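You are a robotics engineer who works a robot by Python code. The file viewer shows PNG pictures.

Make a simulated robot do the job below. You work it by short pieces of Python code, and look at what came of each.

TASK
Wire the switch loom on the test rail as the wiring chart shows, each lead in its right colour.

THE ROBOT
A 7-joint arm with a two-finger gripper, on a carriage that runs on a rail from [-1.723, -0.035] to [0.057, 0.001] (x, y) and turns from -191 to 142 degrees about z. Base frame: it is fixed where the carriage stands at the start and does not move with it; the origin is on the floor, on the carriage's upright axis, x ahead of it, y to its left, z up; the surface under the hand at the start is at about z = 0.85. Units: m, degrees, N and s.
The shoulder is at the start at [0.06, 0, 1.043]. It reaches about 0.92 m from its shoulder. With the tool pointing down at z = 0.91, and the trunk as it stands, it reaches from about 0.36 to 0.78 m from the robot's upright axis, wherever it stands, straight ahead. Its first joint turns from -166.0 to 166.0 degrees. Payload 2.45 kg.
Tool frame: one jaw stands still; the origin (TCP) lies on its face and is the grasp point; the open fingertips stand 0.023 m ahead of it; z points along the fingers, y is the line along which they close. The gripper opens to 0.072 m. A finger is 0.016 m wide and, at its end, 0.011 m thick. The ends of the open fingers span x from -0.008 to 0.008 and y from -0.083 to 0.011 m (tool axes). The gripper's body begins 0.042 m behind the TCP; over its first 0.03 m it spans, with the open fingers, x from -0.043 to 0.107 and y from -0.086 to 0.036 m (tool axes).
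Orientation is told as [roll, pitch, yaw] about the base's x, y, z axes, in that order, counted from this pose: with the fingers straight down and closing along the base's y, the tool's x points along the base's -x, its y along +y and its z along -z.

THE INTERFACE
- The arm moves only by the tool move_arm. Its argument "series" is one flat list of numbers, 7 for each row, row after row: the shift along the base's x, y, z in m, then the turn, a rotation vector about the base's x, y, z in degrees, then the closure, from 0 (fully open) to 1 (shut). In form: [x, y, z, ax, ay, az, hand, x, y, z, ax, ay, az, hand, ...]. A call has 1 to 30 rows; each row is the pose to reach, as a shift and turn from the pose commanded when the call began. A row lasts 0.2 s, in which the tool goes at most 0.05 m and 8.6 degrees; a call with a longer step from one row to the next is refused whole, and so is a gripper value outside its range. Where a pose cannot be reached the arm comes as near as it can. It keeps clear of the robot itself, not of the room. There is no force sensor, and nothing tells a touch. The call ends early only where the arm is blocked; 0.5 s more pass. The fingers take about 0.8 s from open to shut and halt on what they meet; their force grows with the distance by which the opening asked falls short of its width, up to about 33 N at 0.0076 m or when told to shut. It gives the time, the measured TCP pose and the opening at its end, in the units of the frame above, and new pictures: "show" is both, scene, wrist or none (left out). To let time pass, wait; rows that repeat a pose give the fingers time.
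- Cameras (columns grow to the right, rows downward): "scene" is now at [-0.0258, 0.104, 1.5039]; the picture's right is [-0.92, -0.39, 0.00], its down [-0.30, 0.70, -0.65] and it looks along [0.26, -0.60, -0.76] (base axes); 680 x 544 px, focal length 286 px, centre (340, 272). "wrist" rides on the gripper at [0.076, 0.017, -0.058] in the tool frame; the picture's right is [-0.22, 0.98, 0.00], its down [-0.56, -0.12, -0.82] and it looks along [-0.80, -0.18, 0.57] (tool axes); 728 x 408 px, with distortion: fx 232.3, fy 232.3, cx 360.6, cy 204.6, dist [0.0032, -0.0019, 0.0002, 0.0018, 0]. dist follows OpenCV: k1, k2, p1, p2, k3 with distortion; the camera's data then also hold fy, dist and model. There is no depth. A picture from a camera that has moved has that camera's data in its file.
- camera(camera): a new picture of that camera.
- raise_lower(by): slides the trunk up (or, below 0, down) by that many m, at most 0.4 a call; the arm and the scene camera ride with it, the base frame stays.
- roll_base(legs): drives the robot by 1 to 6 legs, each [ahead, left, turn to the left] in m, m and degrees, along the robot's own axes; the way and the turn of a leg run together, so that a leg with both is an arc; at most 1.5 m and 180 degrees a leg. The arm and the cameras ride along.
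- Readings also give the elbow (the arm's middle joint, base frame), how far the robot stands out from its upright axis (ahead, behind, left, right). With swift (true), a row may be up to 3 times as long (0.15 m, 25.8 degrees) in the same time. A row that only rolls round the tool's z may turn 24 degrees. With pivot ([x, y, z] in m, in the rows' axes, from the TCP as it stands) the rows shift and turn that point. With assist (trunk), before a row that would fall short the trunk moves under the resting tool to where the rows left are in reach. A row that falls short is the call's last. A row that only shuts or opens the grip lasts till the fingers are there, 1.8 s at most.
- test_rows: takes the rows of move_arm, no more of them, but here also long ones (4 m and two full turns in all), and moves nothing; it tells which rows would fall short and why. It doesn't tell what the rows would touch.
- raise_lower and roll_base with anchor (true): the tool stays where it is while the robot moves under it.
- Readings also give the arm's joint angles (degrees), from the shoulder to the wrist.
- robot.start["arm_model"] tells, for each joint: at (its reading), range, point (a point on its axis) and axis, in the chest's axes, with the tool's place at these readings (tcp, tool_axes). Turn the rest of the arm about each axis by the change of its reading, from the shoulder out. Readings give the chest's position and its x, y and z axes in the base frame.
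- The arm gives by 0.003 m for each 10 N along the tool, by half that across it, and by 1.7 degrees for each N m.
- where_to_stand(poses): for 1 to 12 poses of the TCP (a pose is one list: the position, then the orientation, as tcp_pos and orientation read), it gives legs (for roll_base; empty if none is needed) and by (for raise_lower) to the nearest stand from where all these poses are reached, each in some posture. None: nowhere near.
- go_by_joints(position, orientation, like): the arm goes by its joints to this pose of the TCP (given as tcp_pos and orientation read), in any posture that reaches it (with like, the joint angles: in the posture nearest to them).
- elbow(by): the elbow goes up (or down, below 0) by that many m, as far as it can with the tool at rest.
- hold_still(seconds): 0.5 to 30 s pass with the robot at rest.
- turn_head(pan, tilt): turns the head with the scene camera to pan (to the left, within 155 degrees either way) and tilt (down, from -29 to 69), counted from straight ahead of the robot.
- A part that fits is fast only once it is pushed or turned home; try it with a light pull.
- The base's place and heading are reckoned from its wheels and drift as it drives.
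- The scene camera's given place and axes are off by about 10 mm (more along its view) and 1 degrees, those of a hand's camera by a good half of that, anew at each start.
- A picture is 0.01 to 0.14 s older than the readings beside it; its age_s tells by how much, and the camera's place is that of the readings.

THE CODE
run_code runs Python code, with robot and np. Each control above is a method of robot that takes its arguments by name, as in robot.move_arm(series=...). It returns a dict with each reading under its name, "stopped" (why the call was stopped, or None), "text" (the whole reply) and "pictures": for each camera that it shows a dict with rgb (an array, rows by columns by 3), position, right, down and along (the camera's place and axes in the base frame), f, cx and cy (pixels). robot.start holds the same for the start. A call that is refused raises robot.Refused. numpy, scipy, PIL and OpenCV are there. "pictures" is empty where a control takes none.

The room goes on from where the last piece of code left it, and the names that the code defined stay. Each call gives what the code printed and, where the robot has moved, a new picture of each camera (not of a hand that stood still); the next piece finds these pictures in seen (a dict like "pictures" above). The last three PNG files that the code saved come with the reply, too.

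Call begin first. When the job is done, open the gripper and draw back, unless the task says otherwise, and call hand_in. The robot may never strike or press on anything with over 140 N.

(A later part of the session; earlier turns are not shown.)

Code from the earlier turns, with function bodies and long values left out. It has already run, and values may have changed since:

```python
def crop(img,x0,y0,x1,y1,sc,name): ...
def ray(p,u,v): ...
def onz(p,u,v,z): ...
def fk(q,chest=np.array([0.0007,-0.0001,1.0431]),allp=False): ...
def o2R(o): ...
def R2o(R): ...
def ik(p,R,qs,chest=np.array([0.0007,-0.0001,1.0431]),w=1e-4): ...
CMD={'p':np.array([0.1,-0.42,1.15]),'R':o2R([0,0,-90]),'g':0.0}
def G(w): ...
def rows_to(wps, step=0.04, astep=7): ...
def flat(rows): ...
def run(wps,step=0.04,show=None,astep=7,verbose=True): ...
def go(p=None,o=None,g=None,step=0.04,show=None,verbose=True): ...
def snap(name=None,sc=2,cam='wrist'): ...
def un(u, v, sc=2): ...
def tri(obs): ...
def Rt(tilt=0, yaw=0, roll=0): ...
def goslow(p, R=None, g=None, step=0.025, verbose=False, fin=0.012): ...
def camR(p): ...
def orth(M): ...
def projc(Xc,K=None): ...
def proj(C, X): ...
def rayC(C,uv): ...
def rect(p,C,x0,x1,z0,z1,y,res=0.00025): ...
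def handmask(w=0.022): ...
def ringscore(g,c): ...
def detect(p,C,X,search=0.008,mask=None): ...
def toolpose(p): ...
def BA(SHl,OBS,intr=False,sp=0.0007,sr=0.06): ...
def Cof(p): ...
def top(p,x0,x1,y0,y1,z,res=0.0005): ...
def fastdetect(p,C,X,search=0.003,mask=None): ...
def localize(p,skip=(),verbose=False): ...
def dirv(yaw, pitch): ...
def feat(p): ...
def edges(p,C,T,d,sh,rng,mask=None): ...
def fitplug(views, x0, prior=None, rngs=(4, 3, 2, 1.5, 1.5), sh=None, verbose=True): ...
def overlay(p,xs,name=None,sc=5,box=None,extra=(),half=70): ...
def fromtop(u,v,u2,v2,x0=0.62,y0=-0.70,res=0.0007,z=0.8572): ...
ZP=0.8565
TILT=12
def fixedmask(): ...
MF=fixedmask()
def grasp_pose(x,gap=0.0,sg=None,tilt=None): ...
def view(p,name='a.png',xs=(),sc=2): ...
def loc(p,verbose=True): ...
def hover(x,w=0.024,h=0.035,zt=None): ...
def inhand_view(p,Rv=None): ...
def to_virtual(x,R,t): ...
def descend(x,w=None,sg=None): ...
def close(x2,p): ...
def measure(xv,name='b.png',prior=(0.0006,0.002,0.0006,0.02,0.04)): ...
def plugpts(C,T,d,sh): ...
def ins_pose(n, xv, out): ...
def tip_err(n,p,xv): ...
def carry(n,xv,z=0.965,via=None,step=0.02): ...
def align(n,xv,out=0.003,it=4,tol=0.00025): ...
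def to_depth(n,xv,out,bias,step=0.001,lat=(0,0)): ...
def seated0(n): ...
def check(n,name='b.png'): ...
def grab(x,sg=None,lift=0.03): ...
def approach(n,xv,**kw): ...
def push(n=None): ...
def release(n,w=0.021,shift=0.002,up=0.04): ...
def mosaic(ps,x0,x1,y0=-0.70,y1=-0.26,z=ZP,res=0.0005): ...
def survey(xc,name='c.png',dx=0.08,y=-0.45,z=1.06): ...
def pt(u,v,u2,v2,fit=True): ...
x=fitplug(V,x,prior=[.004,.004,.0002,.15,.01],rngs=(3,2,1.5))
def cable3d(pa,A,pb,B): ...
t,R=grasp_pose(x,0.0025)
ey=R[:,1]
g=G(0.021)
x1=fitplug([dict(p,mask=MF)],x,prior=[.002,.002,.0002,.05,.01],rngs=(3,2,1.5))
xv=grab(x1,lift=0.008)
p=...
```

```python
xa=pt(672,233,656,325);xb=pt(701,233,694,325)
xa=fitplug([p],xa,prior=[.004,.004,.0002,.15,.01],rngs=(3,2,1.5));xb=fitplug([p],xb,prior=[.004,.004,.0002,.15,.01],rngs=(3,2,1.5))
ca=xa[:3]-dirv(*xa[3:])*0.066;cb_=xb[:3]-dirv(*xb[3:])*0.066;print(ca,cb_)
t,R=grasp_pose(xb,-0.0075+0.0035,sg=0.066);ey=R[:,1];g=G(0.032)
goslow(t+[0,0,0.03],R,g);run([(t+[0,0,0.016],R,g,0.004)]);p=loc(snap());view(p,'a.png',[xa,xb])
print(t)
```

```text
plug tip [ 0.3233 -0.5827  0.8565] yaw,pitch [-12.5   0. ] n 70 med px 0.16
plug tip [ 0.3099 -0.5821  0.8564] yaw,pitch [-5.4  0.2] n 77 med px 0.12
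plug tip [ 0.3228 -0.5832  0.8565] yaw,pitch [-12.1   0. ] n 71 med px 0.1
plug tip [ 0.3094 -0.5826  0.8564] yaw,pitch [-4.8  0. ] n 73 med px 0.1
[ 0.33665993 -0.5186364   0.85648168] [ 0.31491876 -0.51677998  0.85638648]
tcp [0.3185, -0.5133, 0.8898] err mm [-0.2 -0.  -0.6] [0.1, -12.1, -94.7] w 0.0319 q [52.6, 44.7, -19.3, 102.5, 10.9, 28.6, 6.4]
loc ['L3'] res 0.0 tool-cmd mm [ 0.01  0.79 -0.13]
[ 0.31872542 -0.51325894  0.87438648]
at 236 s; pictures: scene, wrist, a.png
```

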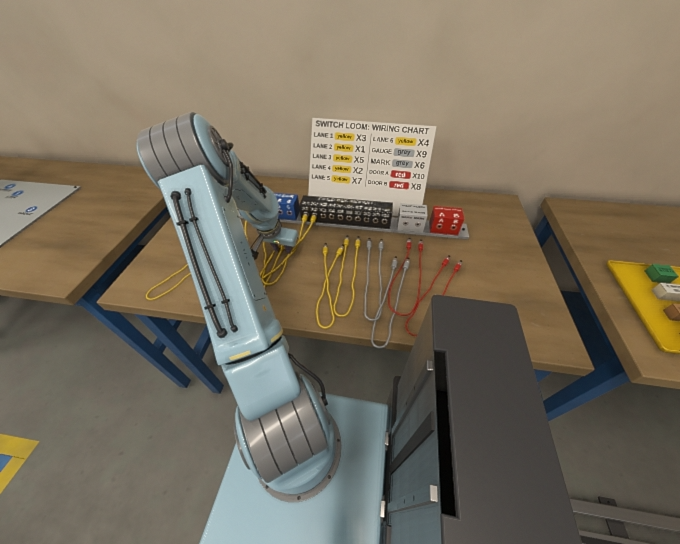

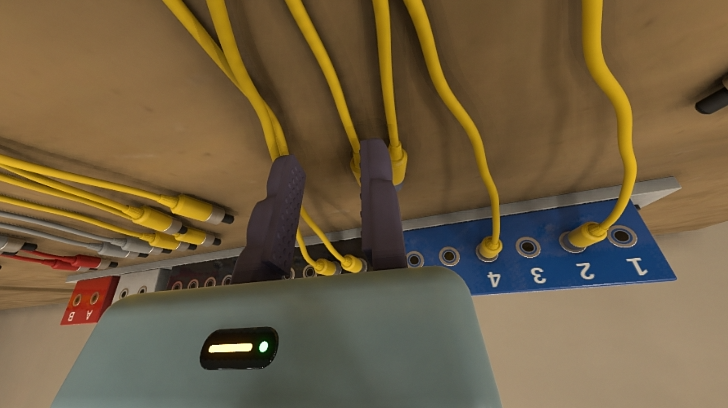

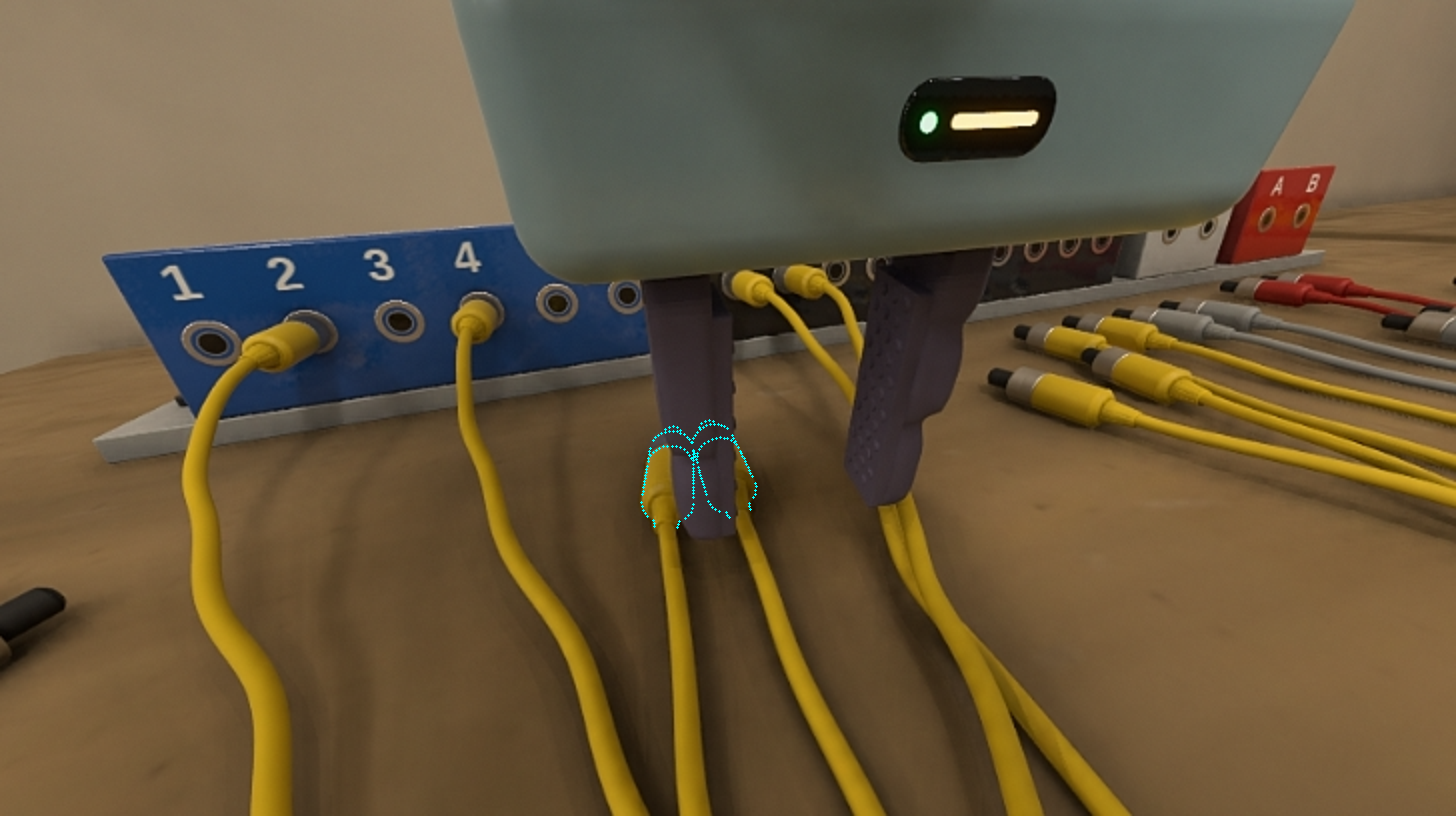

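```python
g=G(0.021)
run([(t+[0,0,0.016],R,g),(t+[0,0,0.0003],R,g,0.003),(t+ey*0.008+[0,0,0.0003],R,g,0.002),(t+ey*0.017+[0,0,0.0003],R,G(0.028),0.002)])
p=snap('b.png')
run([(t+ey*0.012+[0,0,0.005],R,G(0.028),0.003),(t+ey*0.012+[0,0,0.04],R,G(0.028),0.008)])
goslow((0.33,-0.565,0.935),Rt(0),G(0.021));p=loc(snap('a.png'))
```

```text
tcp [0.3332, -0.5148, 0.8759] err mm [-2.5 -0.1  1.2] [0.1, -12.1, -94.8] w 0.0284 q [51.4, 47.2, -19.2, 100.5, 11.5, 28.4, 7.7]
tcp [0.3297, -0.5164, 0.9148] err mm [-1.  -2.1  0.4] [0.1, -12.0, -94.8] w 0.0284 q [50.5, 43.2, -21.2, 100.4, 8.8, 33.4, 6.7]
loc ['L5', 'L3', 'L1', 'X4', 'X5', 'X6', 'X7'] res 0.08 tool-cmd mm [-0.37 -0.89  0.01]
at 243 s; pictures: scene, wrist, b.png, a.png
```

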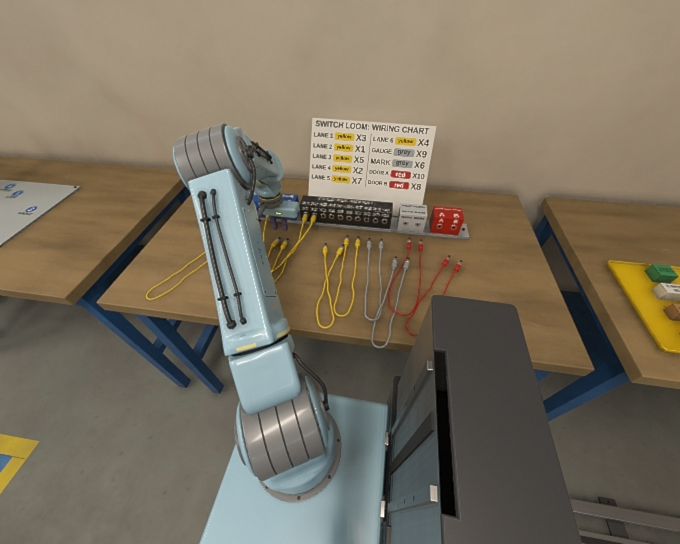

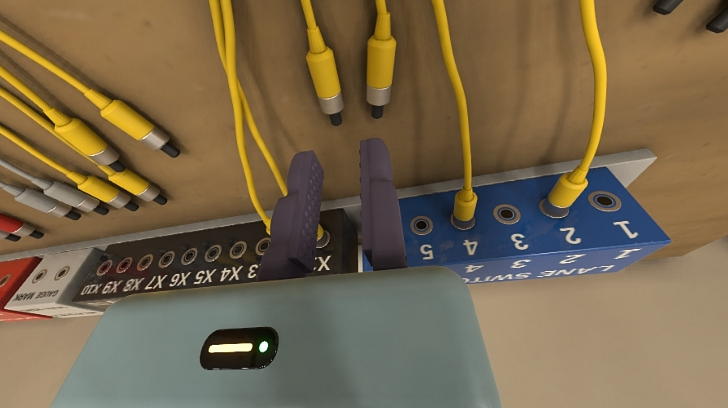

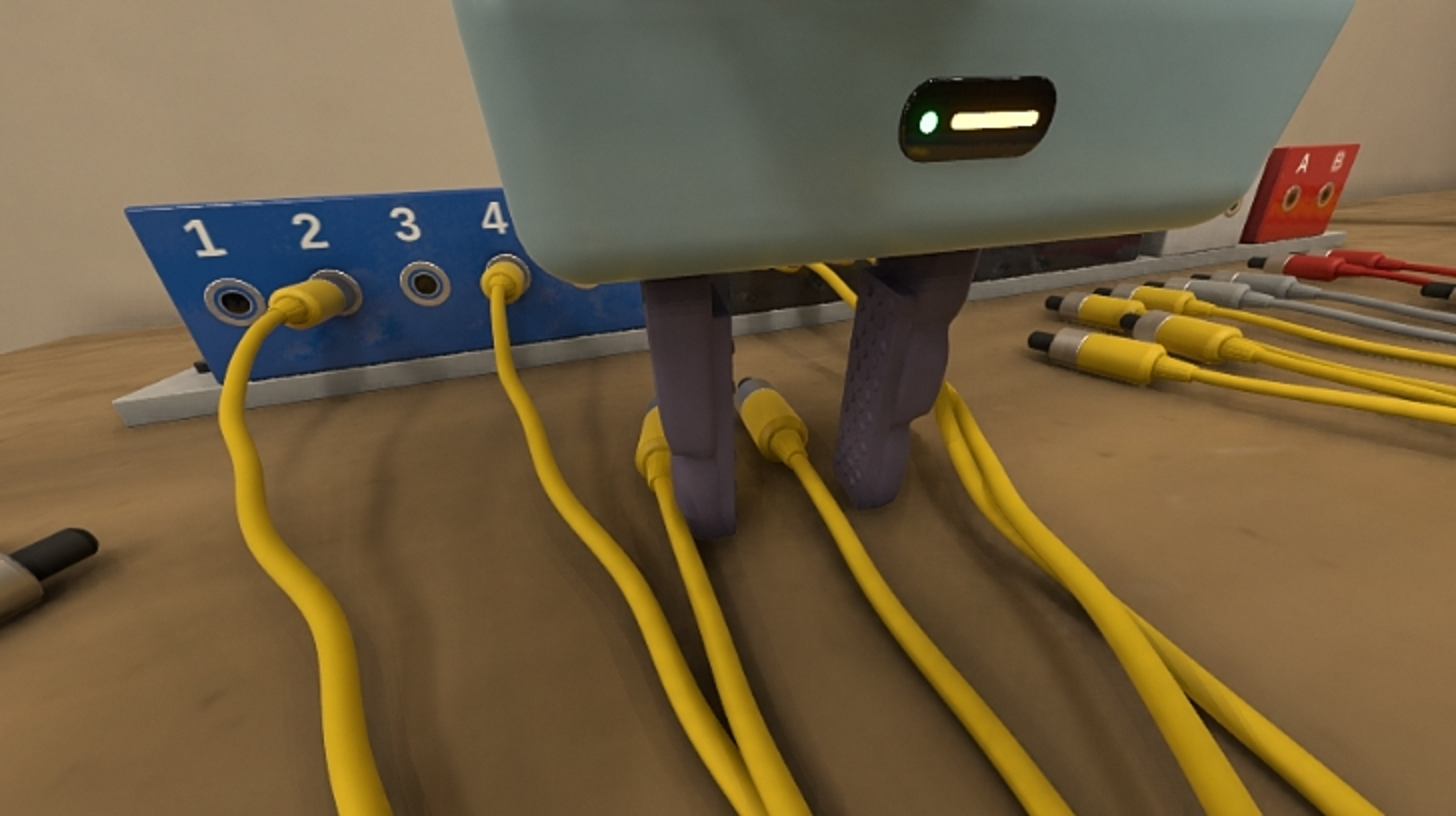

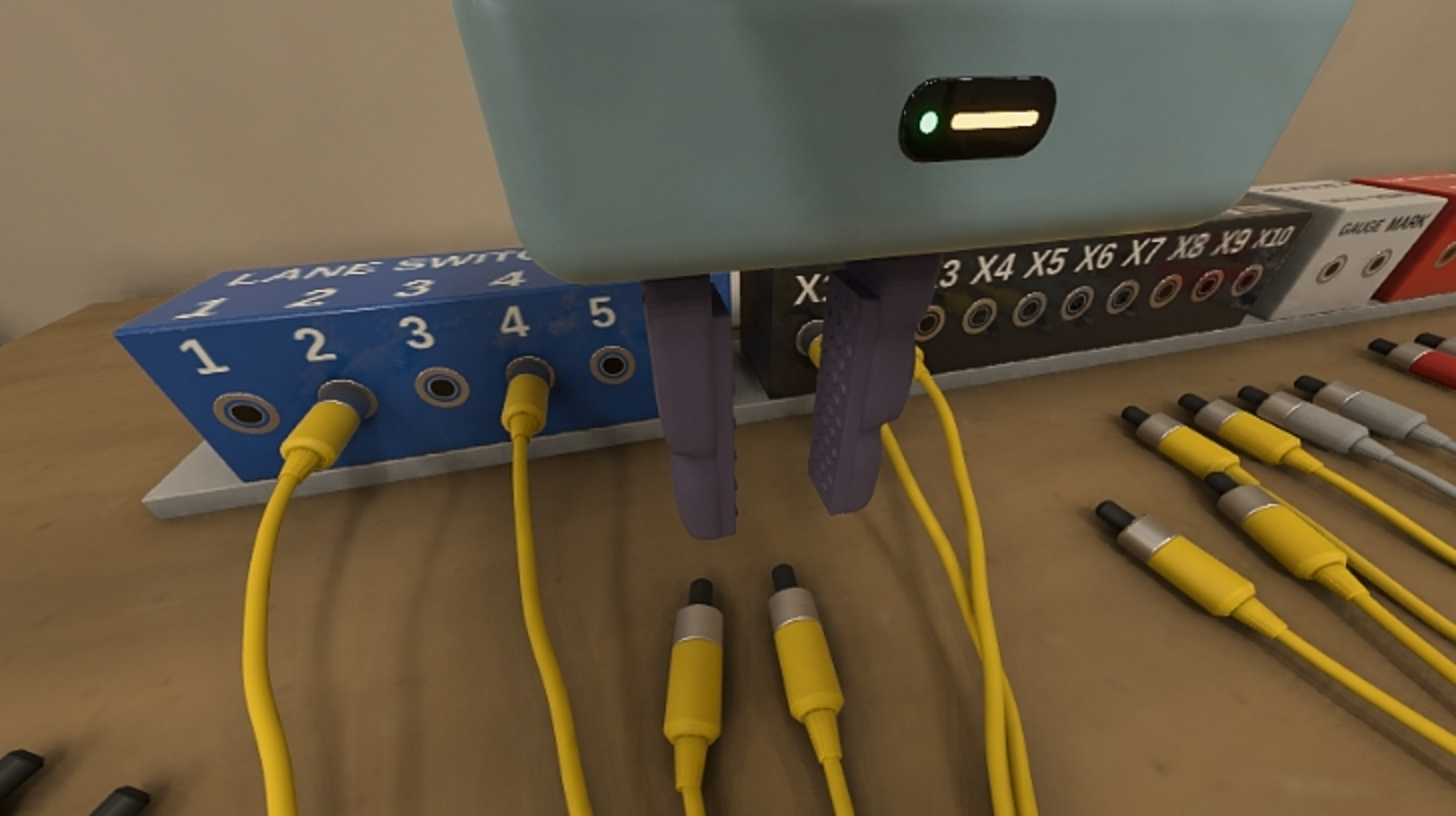

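```python
def pw(p,u,v,u2,v2):
    C=Cof(p);d=rayC(C,[un(u,v),un(u2,v2)]);P_=C[1]+d*((ZP-C[1][2])/d[:,2])[:,None];dd=P_[0]-P_[1]
    x=np.r_[P_[0],np.arctan2(dd[0],-dd[1]),0]
    return fitplug([p],x,prior=[.004,.004,.0002,.15,.01],rngs=(4,3,2,1.5))
xa=pw(p,701,587,690,750);x=pw(p,783,573,821,720)
x,p=hover(x,w=0.021)
xv=grab(x)
if xv is not None: approach('X4',xv,z=0.95)
```

```text
plug tip [ 0.3376 -0.5834  0.8565] yaw,pitch [-12.8  -0.3] n 74 med px 0.1
plug tip [ 0.3094 -0.5825  0.8564] yaw,pitch [-4.8  0.1] n 74 med px 0.1
loc ['L5', 'L3', 'L1', 'X5', 'X6', 'X7'] res 0.05 tool-cmd mm [0.08 0.67 0.74]
plug tip [ 0.3095 -0.5826  0.8564] yaw,pitch [-4.8  0.3] n 70 med px 0.1
tcp [0.3228, -0.544, 0.8745] err mm [0.2 1.8 0.3] [-0.2, -12.1, -94.8] w 0.0211 q [54.5, 49.4, -19.0, 95.0, 10.1, 32.0, 5.2]
loc ['L3'] res 0.0 tool-cmd mm [-0.19  0.8   0.54]
plug tip [ 0.3093 -0.5819  0.8567] yaw,pitch [-4.9 -0.1] n 52 med px 0.09
in tool [ -9.92 -37.85 -18.14]
tcp [0.3214, -0.5461, 0.8748] err mm [ 0.9 -0.5  0.6] [-0.2, -12.0, -94.5] w 0.0137 q [54.8, 49.3, -18.9, 95.2, 10.1, 31.9, 5.0]
plug tip [-0.0064 -0.0378 -0.0182] yaw,pitch [0.1 0.1] n 37 med px 0.1
tcp [0.1798, -0.633, 0.913] err mm [-1.3 -0.4  0.5] [-0.1, -12.0, -89.1] w 0.0137 q [75.3, 50.2, -13.4, 82.4, 3.6, 43.0, -15.9]
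plug tip [-0.0064 -0.0377 -0.018 ] yaw,pitch [0.1 0.3] n 36 med px 0.1
cmd 4.0 n 7 tip [-0.67  4.25  0.33] [-0.29  0.26] | refit [-0.56  4.49  0.35] [-0.3 -0. ] w 0.0137
cmd 2.5 n 7 tip [-0.39  3.23  0.33] [-0.28  0.26] | refit [-0.43  3.42  0.28] [-0.4 -0. ] w 0.0137
bias [-0.96  0.21  0.27]
at 256 s; pictures: scene, wrist, b.png, a.png
```

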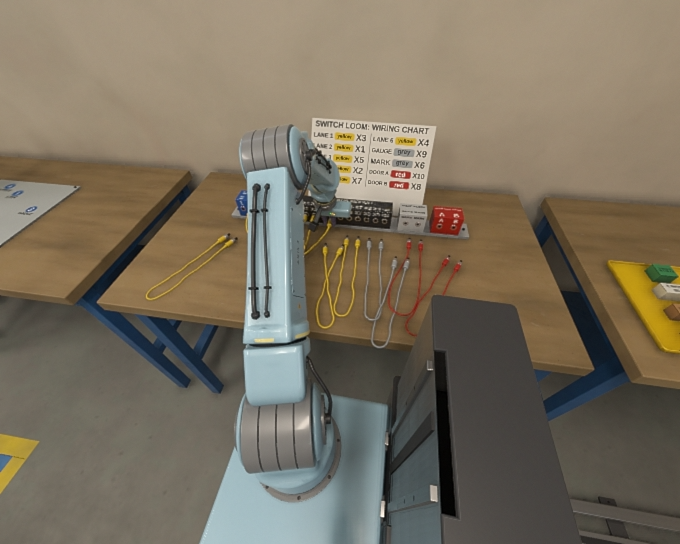

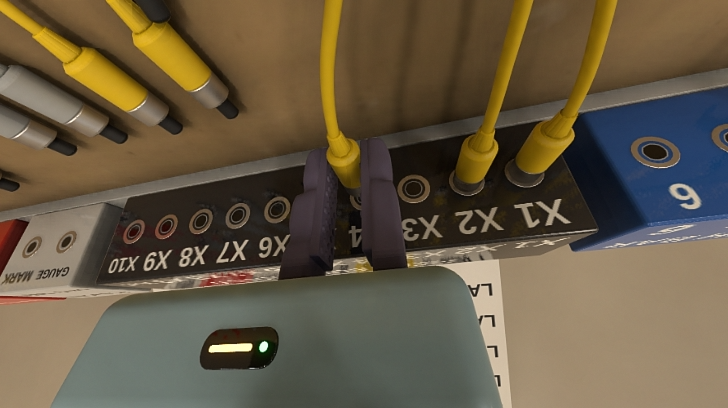

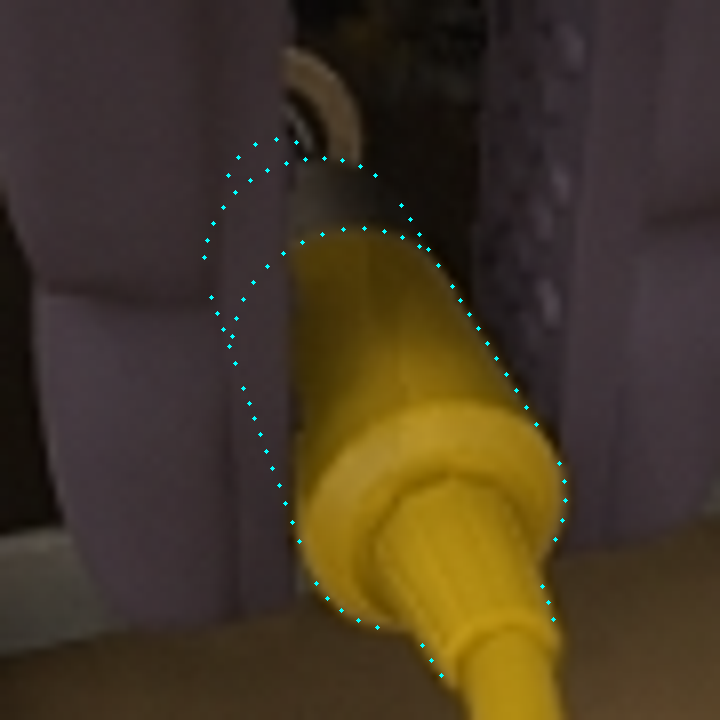

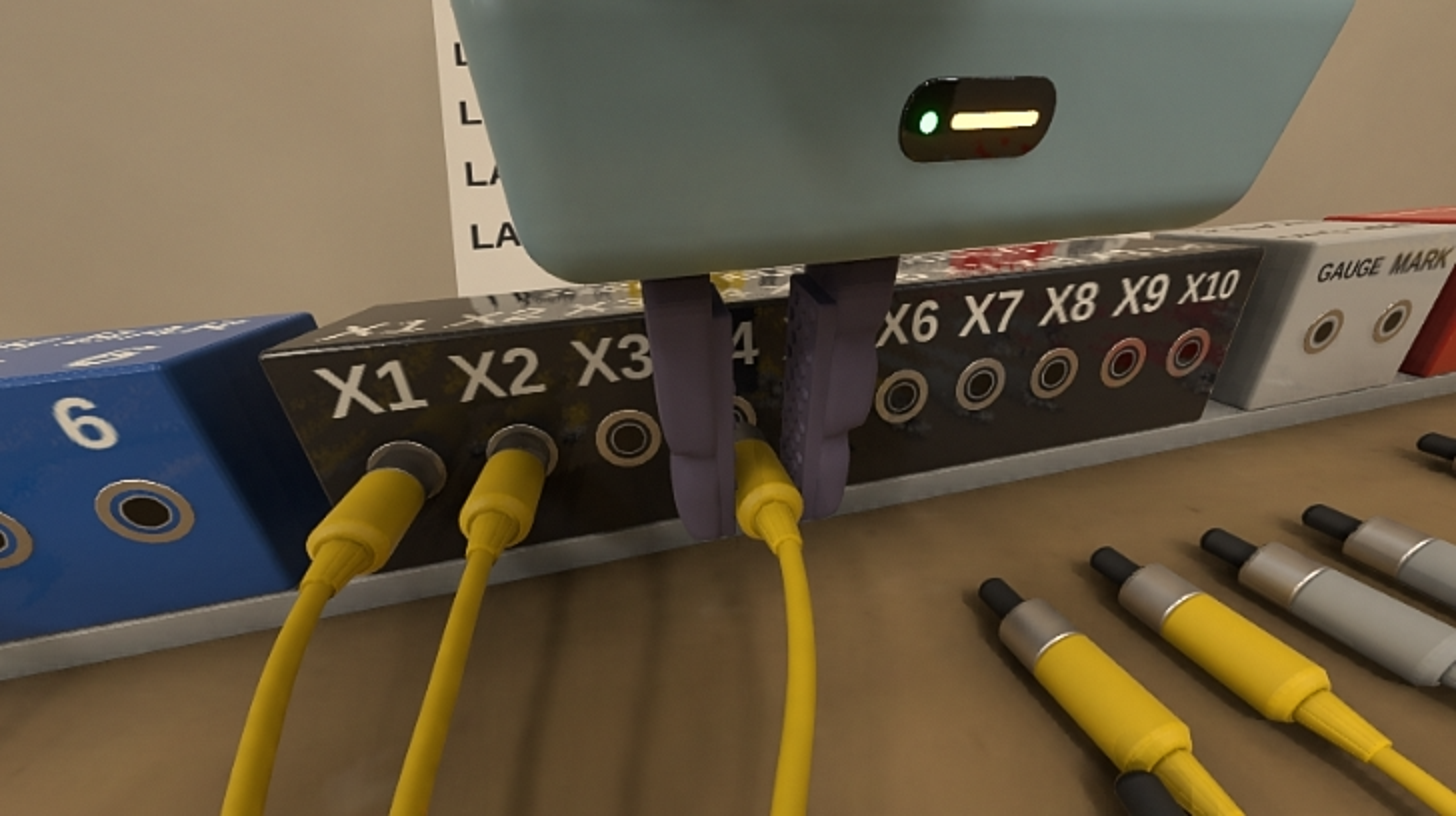

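```python
if push():
    release('X4');p=check('X4');survey(0.33,dx=0.12)
    goslow((0.345,-0.575,0.95),Rt(0),G(0.021));p=loc(snap('a.png'))
```

```text
cmd -4.5 n 7 tip [-0.12 -3.13  0.01] [-0.31  0.27] | refit [-0.05 -3.07  0.12] [-0.2  0.4] w 0.0137
cmd -12.0 n 7 tip [-0.12 -7.66  0.01] [ 0.06 -0.34] | refit [ 0.01 -7.7   0.26] [0.3 0.2] w 0.0137
cmd -15.5 n 7 tip [ -0.11 -12.07  -0.03] [ 0.05 -0.37] | refit [  0.02 -11.9    0.04] [ 0.2 -0.5] w 0.0137
cmd -17.0 n 7 tip [ -0.1  -12.15  -0.04] [-0.05 -0.31] | refit [  0.   -11.91   0.05] [ 0.  -0.4] w 0.0137
cmd -10.6 n 7 tip [ -0.09 -12.16   0.02] [0.2  0.08] | refit [-1.000e-02 -1.213e+01  6.000e-02] [0.3 0.1] w 0.0137
pull test moved mm -0.01
tcp [0.1844, -0.6419, 0.9518] err mm [ 0.3 -0.4 -0.3] [-0.1, -11.5, -88.9] w 0.0217 q [74.8, 48.3, -14.5, 78.3, 0.7, 50.5, -17.2]
check X4 n 8 [-1.00e-02 -1.16e+01 -0.00e+00] [ 1.  -0.9]
loc ['L3', 'L1', 'X3', 'X6', 'X7'] res 0.05 tool-cmd mm [-1.55  0.48  0.15]
at 276 s; pictures: scene, wrist, b.png, c.png, a.png
```

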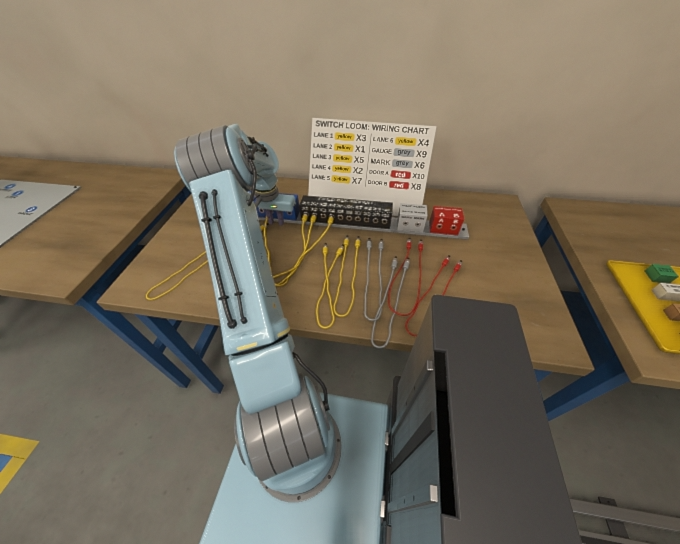

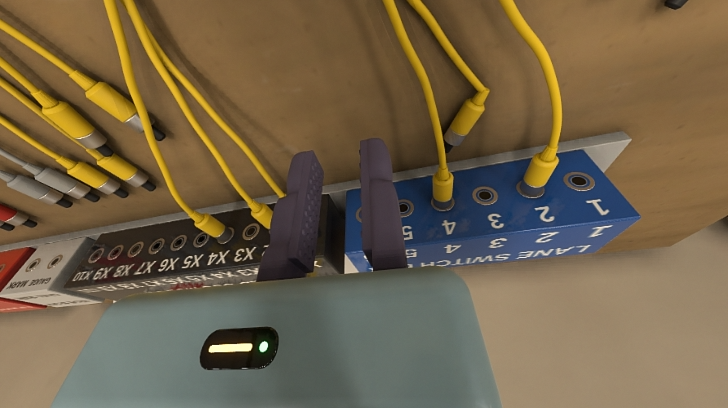

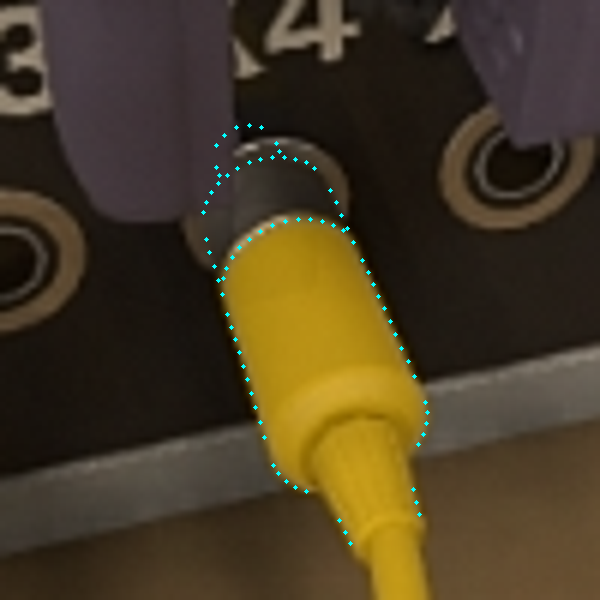

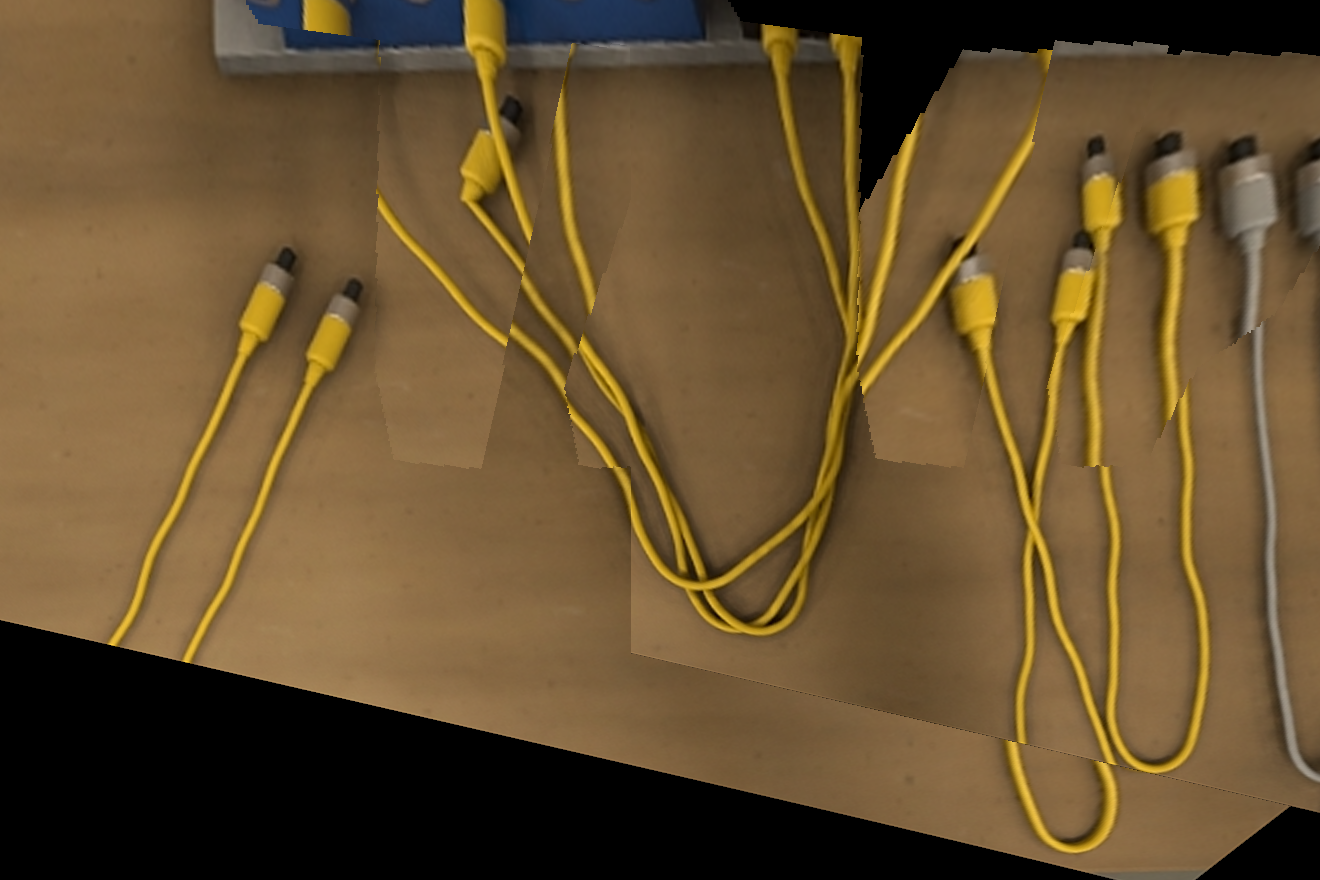

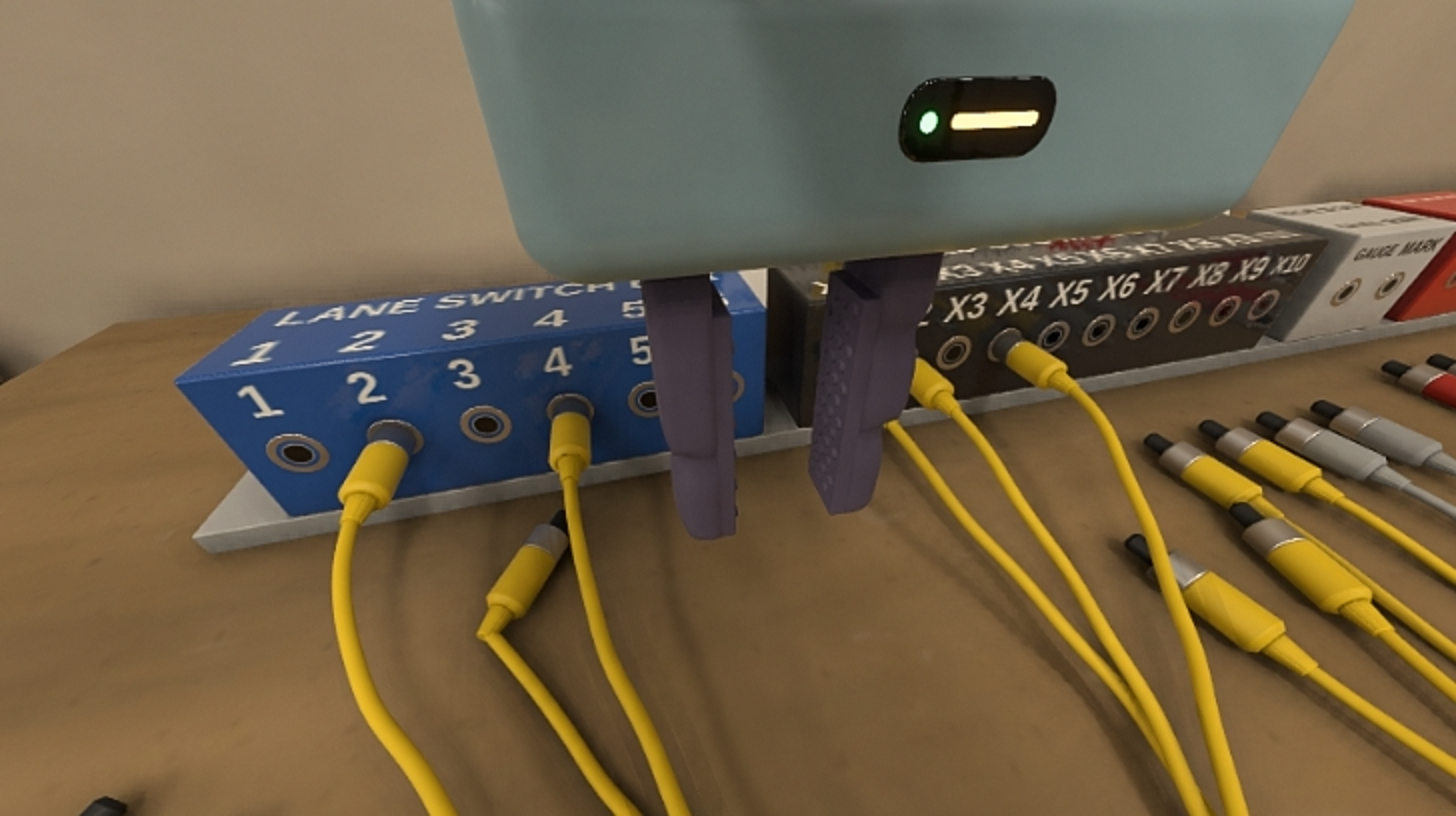

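```python
x=pw(p,566,517,497,617)
t,R=grasp_pose(x,0.0025,sg=0.036);print(t)
goslow(t+[0,0,0.065],R,G(0.021));p1=loc(snap())
x=fitplug([p,p1],x,prior=[.004,.004,.0002,.15,.01],rngs=(3,2,1.5));view(p1,'a.png',[x])
t,R=grasp_pose(x,0.0025,sg=0.036)
for nm,c in dict(bodyFL=(-0.043,0.036,-0.042),bodyFR=(-0.043,-0.086,-0.042),mvF=(-0.008,-0.036,0),mvB=(0.008,-0.036,0),fxF=(-0.008,0.015,0),fxB=(0.008,0.015,0),bodyBL=(0.107,0.036,-0.042)).items(): print(nm,(t+R@np.array(c)).round(4))
```

```text
plug tip [ 0.4022 -0.6492  0.8565] yaw,pitch [-25.8  -0. ] n 64 med px 0.1
[ 0.42858739 -0.61772576  0.87452999]
loc ['L1', 'L5'] res 0.01 tool-cmd mm [-1.65  0.82  0.43]
plug tip [ 0.4023 -0.6492  0.8565] yaw,pitch [-25.7  -0.1] n 135 med px 0.1
bodyFL [ 0.4466 -0.6633  0.9246]
bodyFR [ 0.3366 -0.6105  0.9246]
mvF [ 0.3927 -0.6091  0.8762]
mvB [ 0.3995 -0.595   0.8729]
fxF [ 0.4387 -0.6312  0.8762]
fxB [ 0.4455 -0.6171  0.8729]
bodyBL [ 0.5101 -0.5311  0.8934]
at 278 s; pictures: scene, wrist, a.png
```

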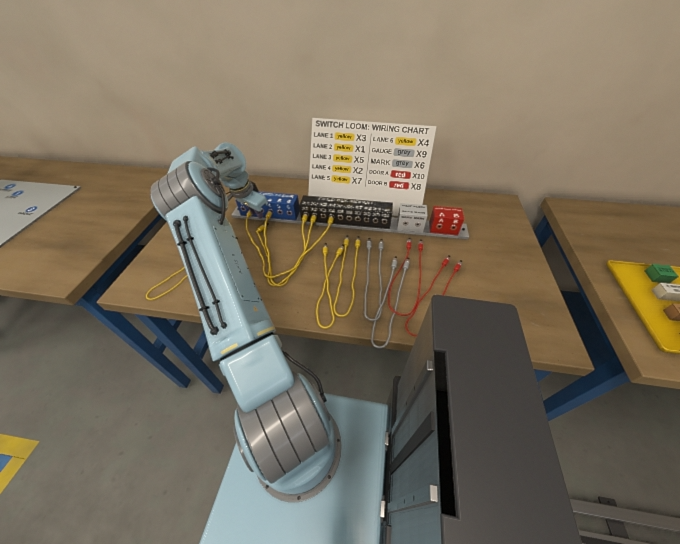

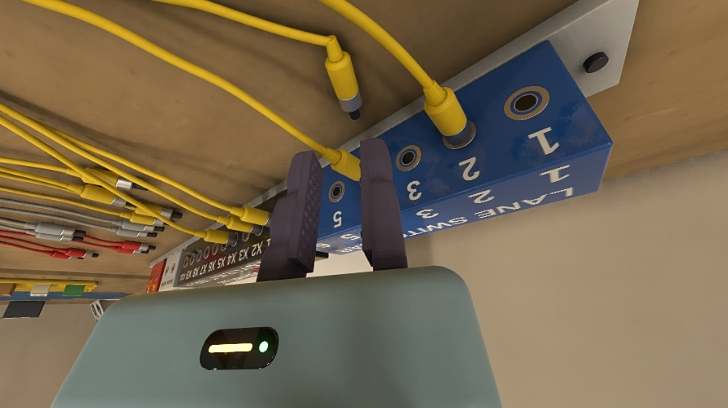

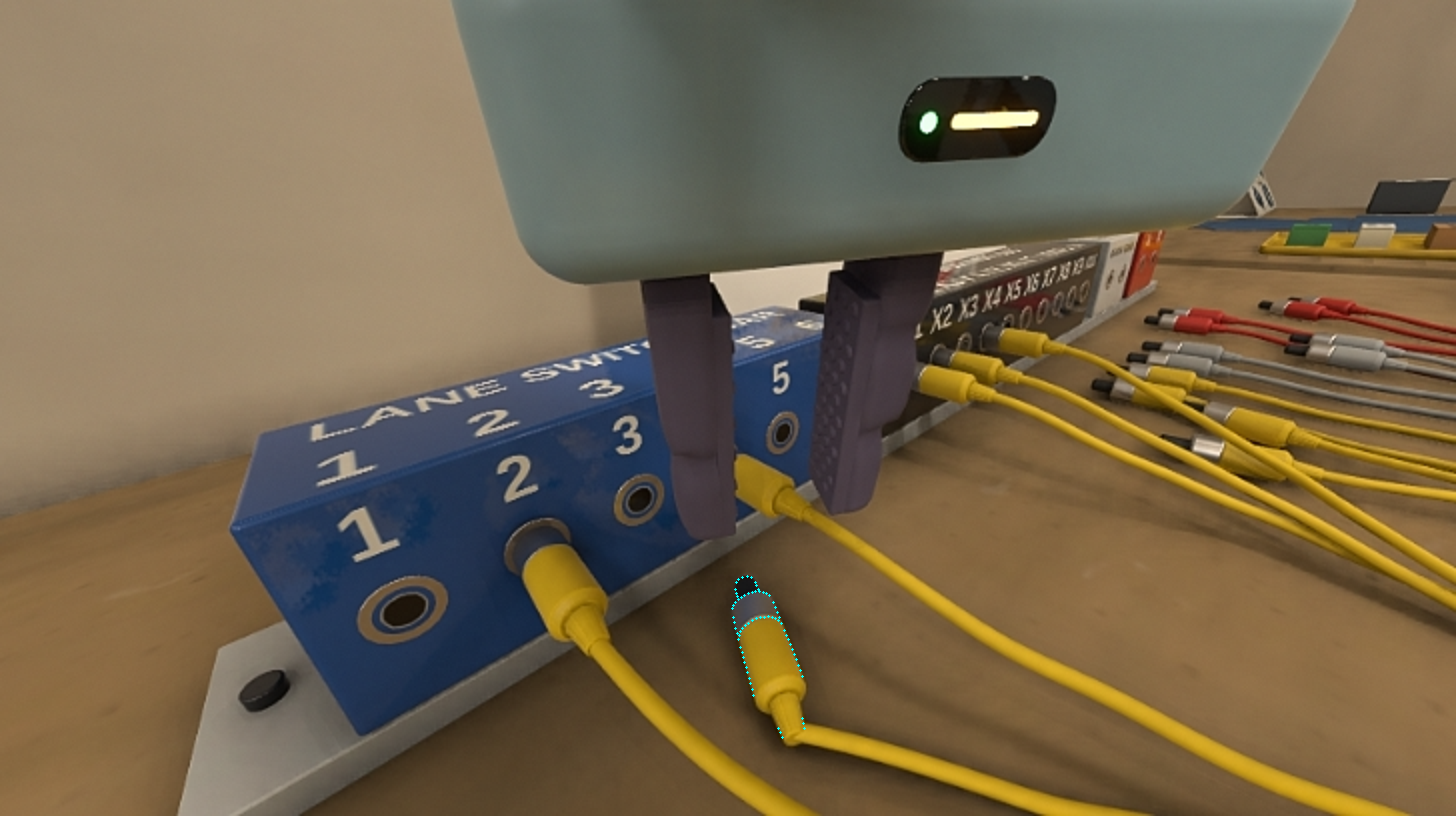

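```python
t,R=grasp_pose(x,0.0025);go(t+[0,0,0.03],R,step=0.008)
xv=grab(x,lift=0.008)
if xv is not None:
    run([(CMD['p']+[0.0,0.035,0.02],Rt(TILT,-10),1.0,0.008)])
    approach('L6',xv,z=0.945)
```

```text
tcp [0.4285, -0.6198, 0.9057] err mm [ 0.8 -0.3  1.2] [0.0, -12.0, -115.8] w 0.0217 q [48.5, 63.6, -27.9, 58.1, 0.6, 65.0, 28.2]
tcp [0.4274, -0.6181, 0.8744] err mm [-0.3  1.4 -0.1] [0.0, -12.0, -115.8] w 0.0217 q [48.6, 65.7, -27.3, 58.9, 2.2, 61.4, 29.4]
loc ['L1'] res 0.0 tool-cmd mm [-0.27  0.52  0.29]
plug tip [ 0.4023 -0.6495  0.8565] yaw,pitch [-25.8  -0.1] n 34 med px 0.13
in tool [ -9.37 -38.43 -18.34]
tcp [0.4266, -0.618, 0.8752] err mm [0.3 0.8 0.7] [0.0, -12.0, -115.8] w 0.0137 q [48.6, 65.6, -27.3, 59.2, 2.2, 61.2, 29.4]
plug tip [-0.0067 -0.0385 -0.0184] yaw,pitch [-0.5  0.4] n 38 med px 0.1
tcp [0.4259, -0.5842, 0.9031] err mm [-0.4 -0.4  0.6] [0.2, -12.3, -100.2] w 0.0137 q [47.9, 56.6, -22.3, 72.6, 1.6, 51.7, 17.3]
tcp [0.3328, -0.6276, 0.9122] err mm [ 1.7  1.3 -0.6] [0.0, -11.8, -88.5] w 0.0137 q [61.9, 54.3, -14.5, 73.2, -1.4, 49.6, -1.6]
plug tip [-0.0065 -0.0387 -0.0184] yaw,pitch [-0.3  0.5] n 39 med px 0.11
cmd 4.0 n 6 tip [0.93 3.94 0.47] [0.23 0.39] | refit [0.89 3.73 0.29] [0.1 0.4] w 0.0137
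cmd 2.5 n 6 tip [-0.06  2.88 -0.48] [0.25 0.35] | refit [-0.01  2.82 -0.6 ] [0.2 0.2] w 0.0137
bias [0.36 0.77 0.03]
at 291 s; pictures: scene, wrist, b.png, a.png
```

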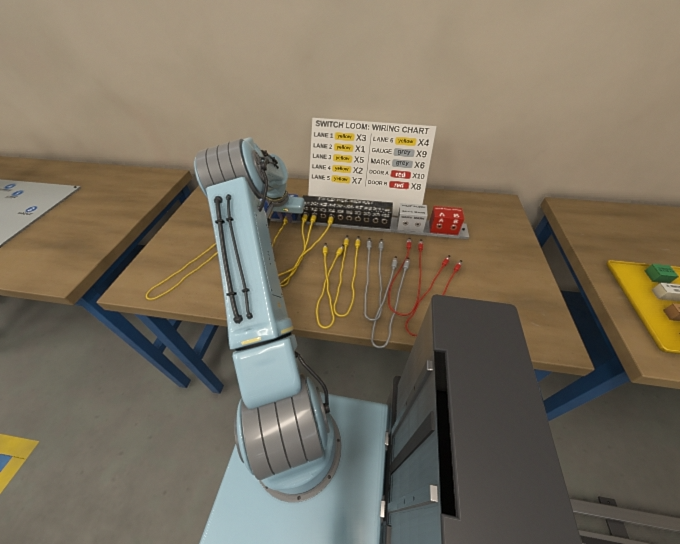

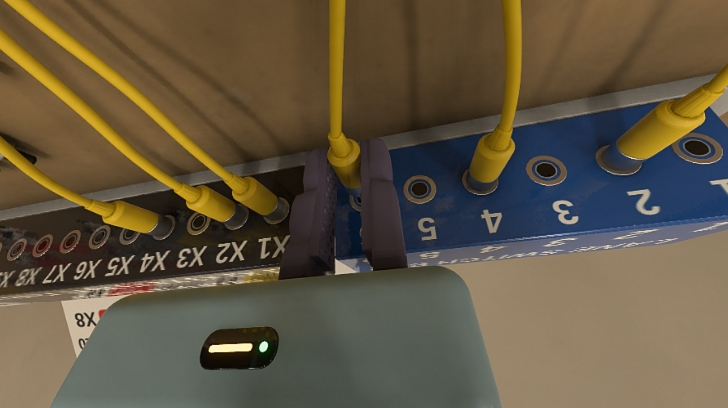

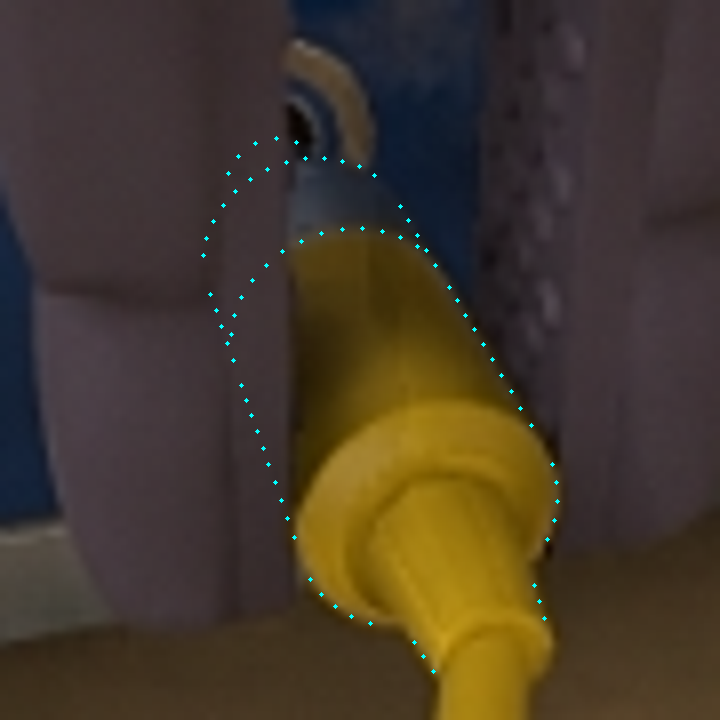

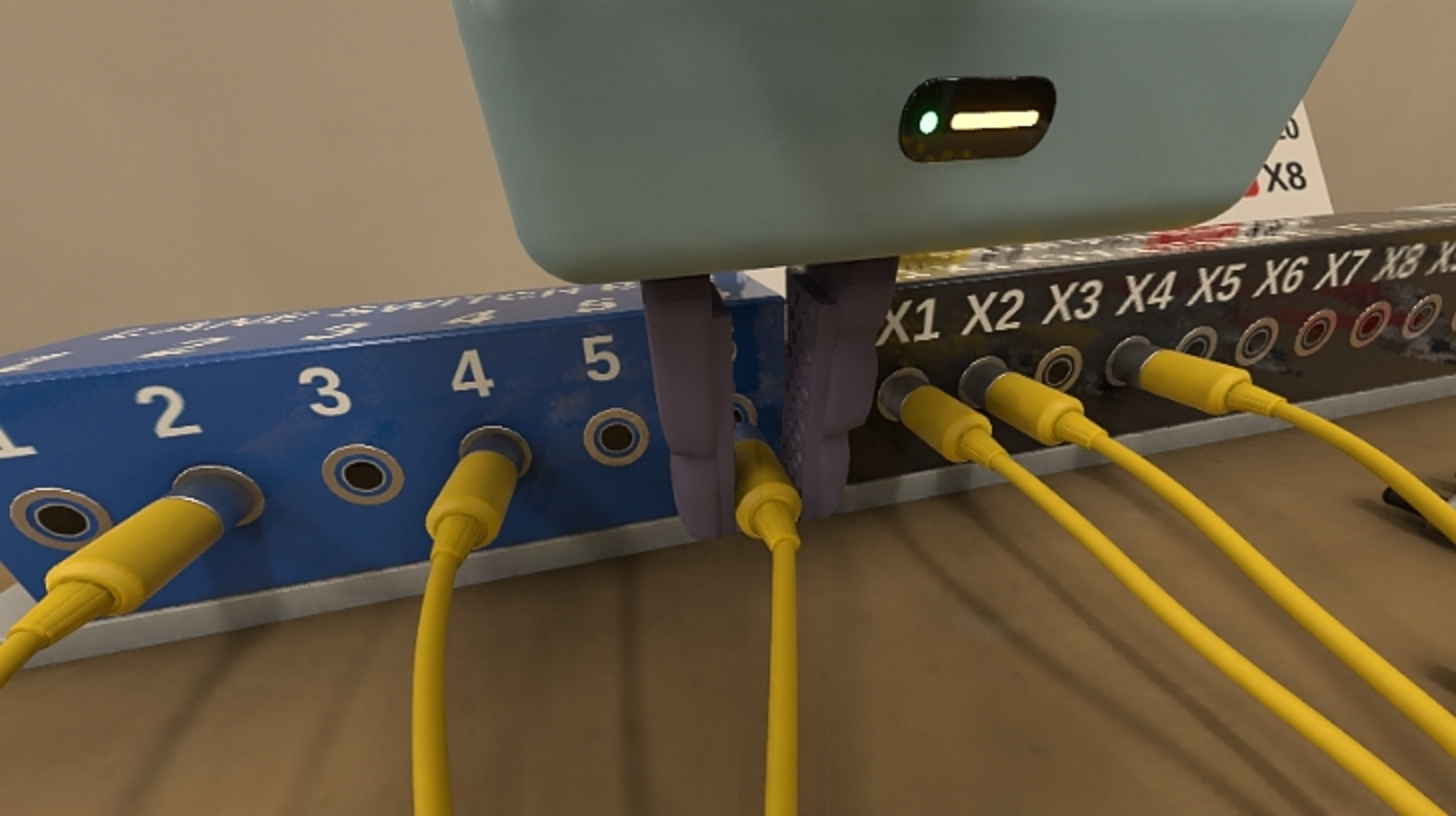

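```python
if push():
    release('L6');p=check('L6');survey(0.33,dx=0.12)
```

```text
cmd -4.5 n 6 tip [-0.06 -3.92  0.03] [0.02 0.04] | refit [-0.04 -4.28  0.02] [0.1 0.6] w 0.0137
cmd -12.0 n 5 tip [-0.07 -7.55  0.03] [-0.18 -0.37] | refit [-0.08 -8.04  0.02] [-0.1  0.4] w 0.0137
cmd -15.5 n 5 tip [ -0.11 -12.03  -0.04] [-0.16 -0.41] | refit [ -0.11 -12.41  -0.22] [-0.1 -0.1] w 0.0137
cmd -17.0 n 5 tip [ -0.13 -12.03  -0.05] [-0.21 -0.54] | refit [ -0.12 -12.36  -0.23] [-0.2 -0.3] w 0.0137
cmd -10.4 n 5 tip [ -0.13 -12.04   0.02] [0.18 0.17] | refit [ -0.15 -12.51  -0.11] [0.3 0.6] w 0.0137
pull test moved mm -0.02
tcp [0.3328, -0.6366, 0.9536] err mm [-0.1  1.4  0.8] [0.1, -11.4, -88.8] w 0.0214 q [62.0, 52.6, -15.4, 68.9, -3.8, 57.3, -3.6]
check L6 n 7 [  0.09 -11.57  -0.  ] [ 1.6 -0.8]
at 308 s; pictures: scene, wrist, b.png, c.png
```

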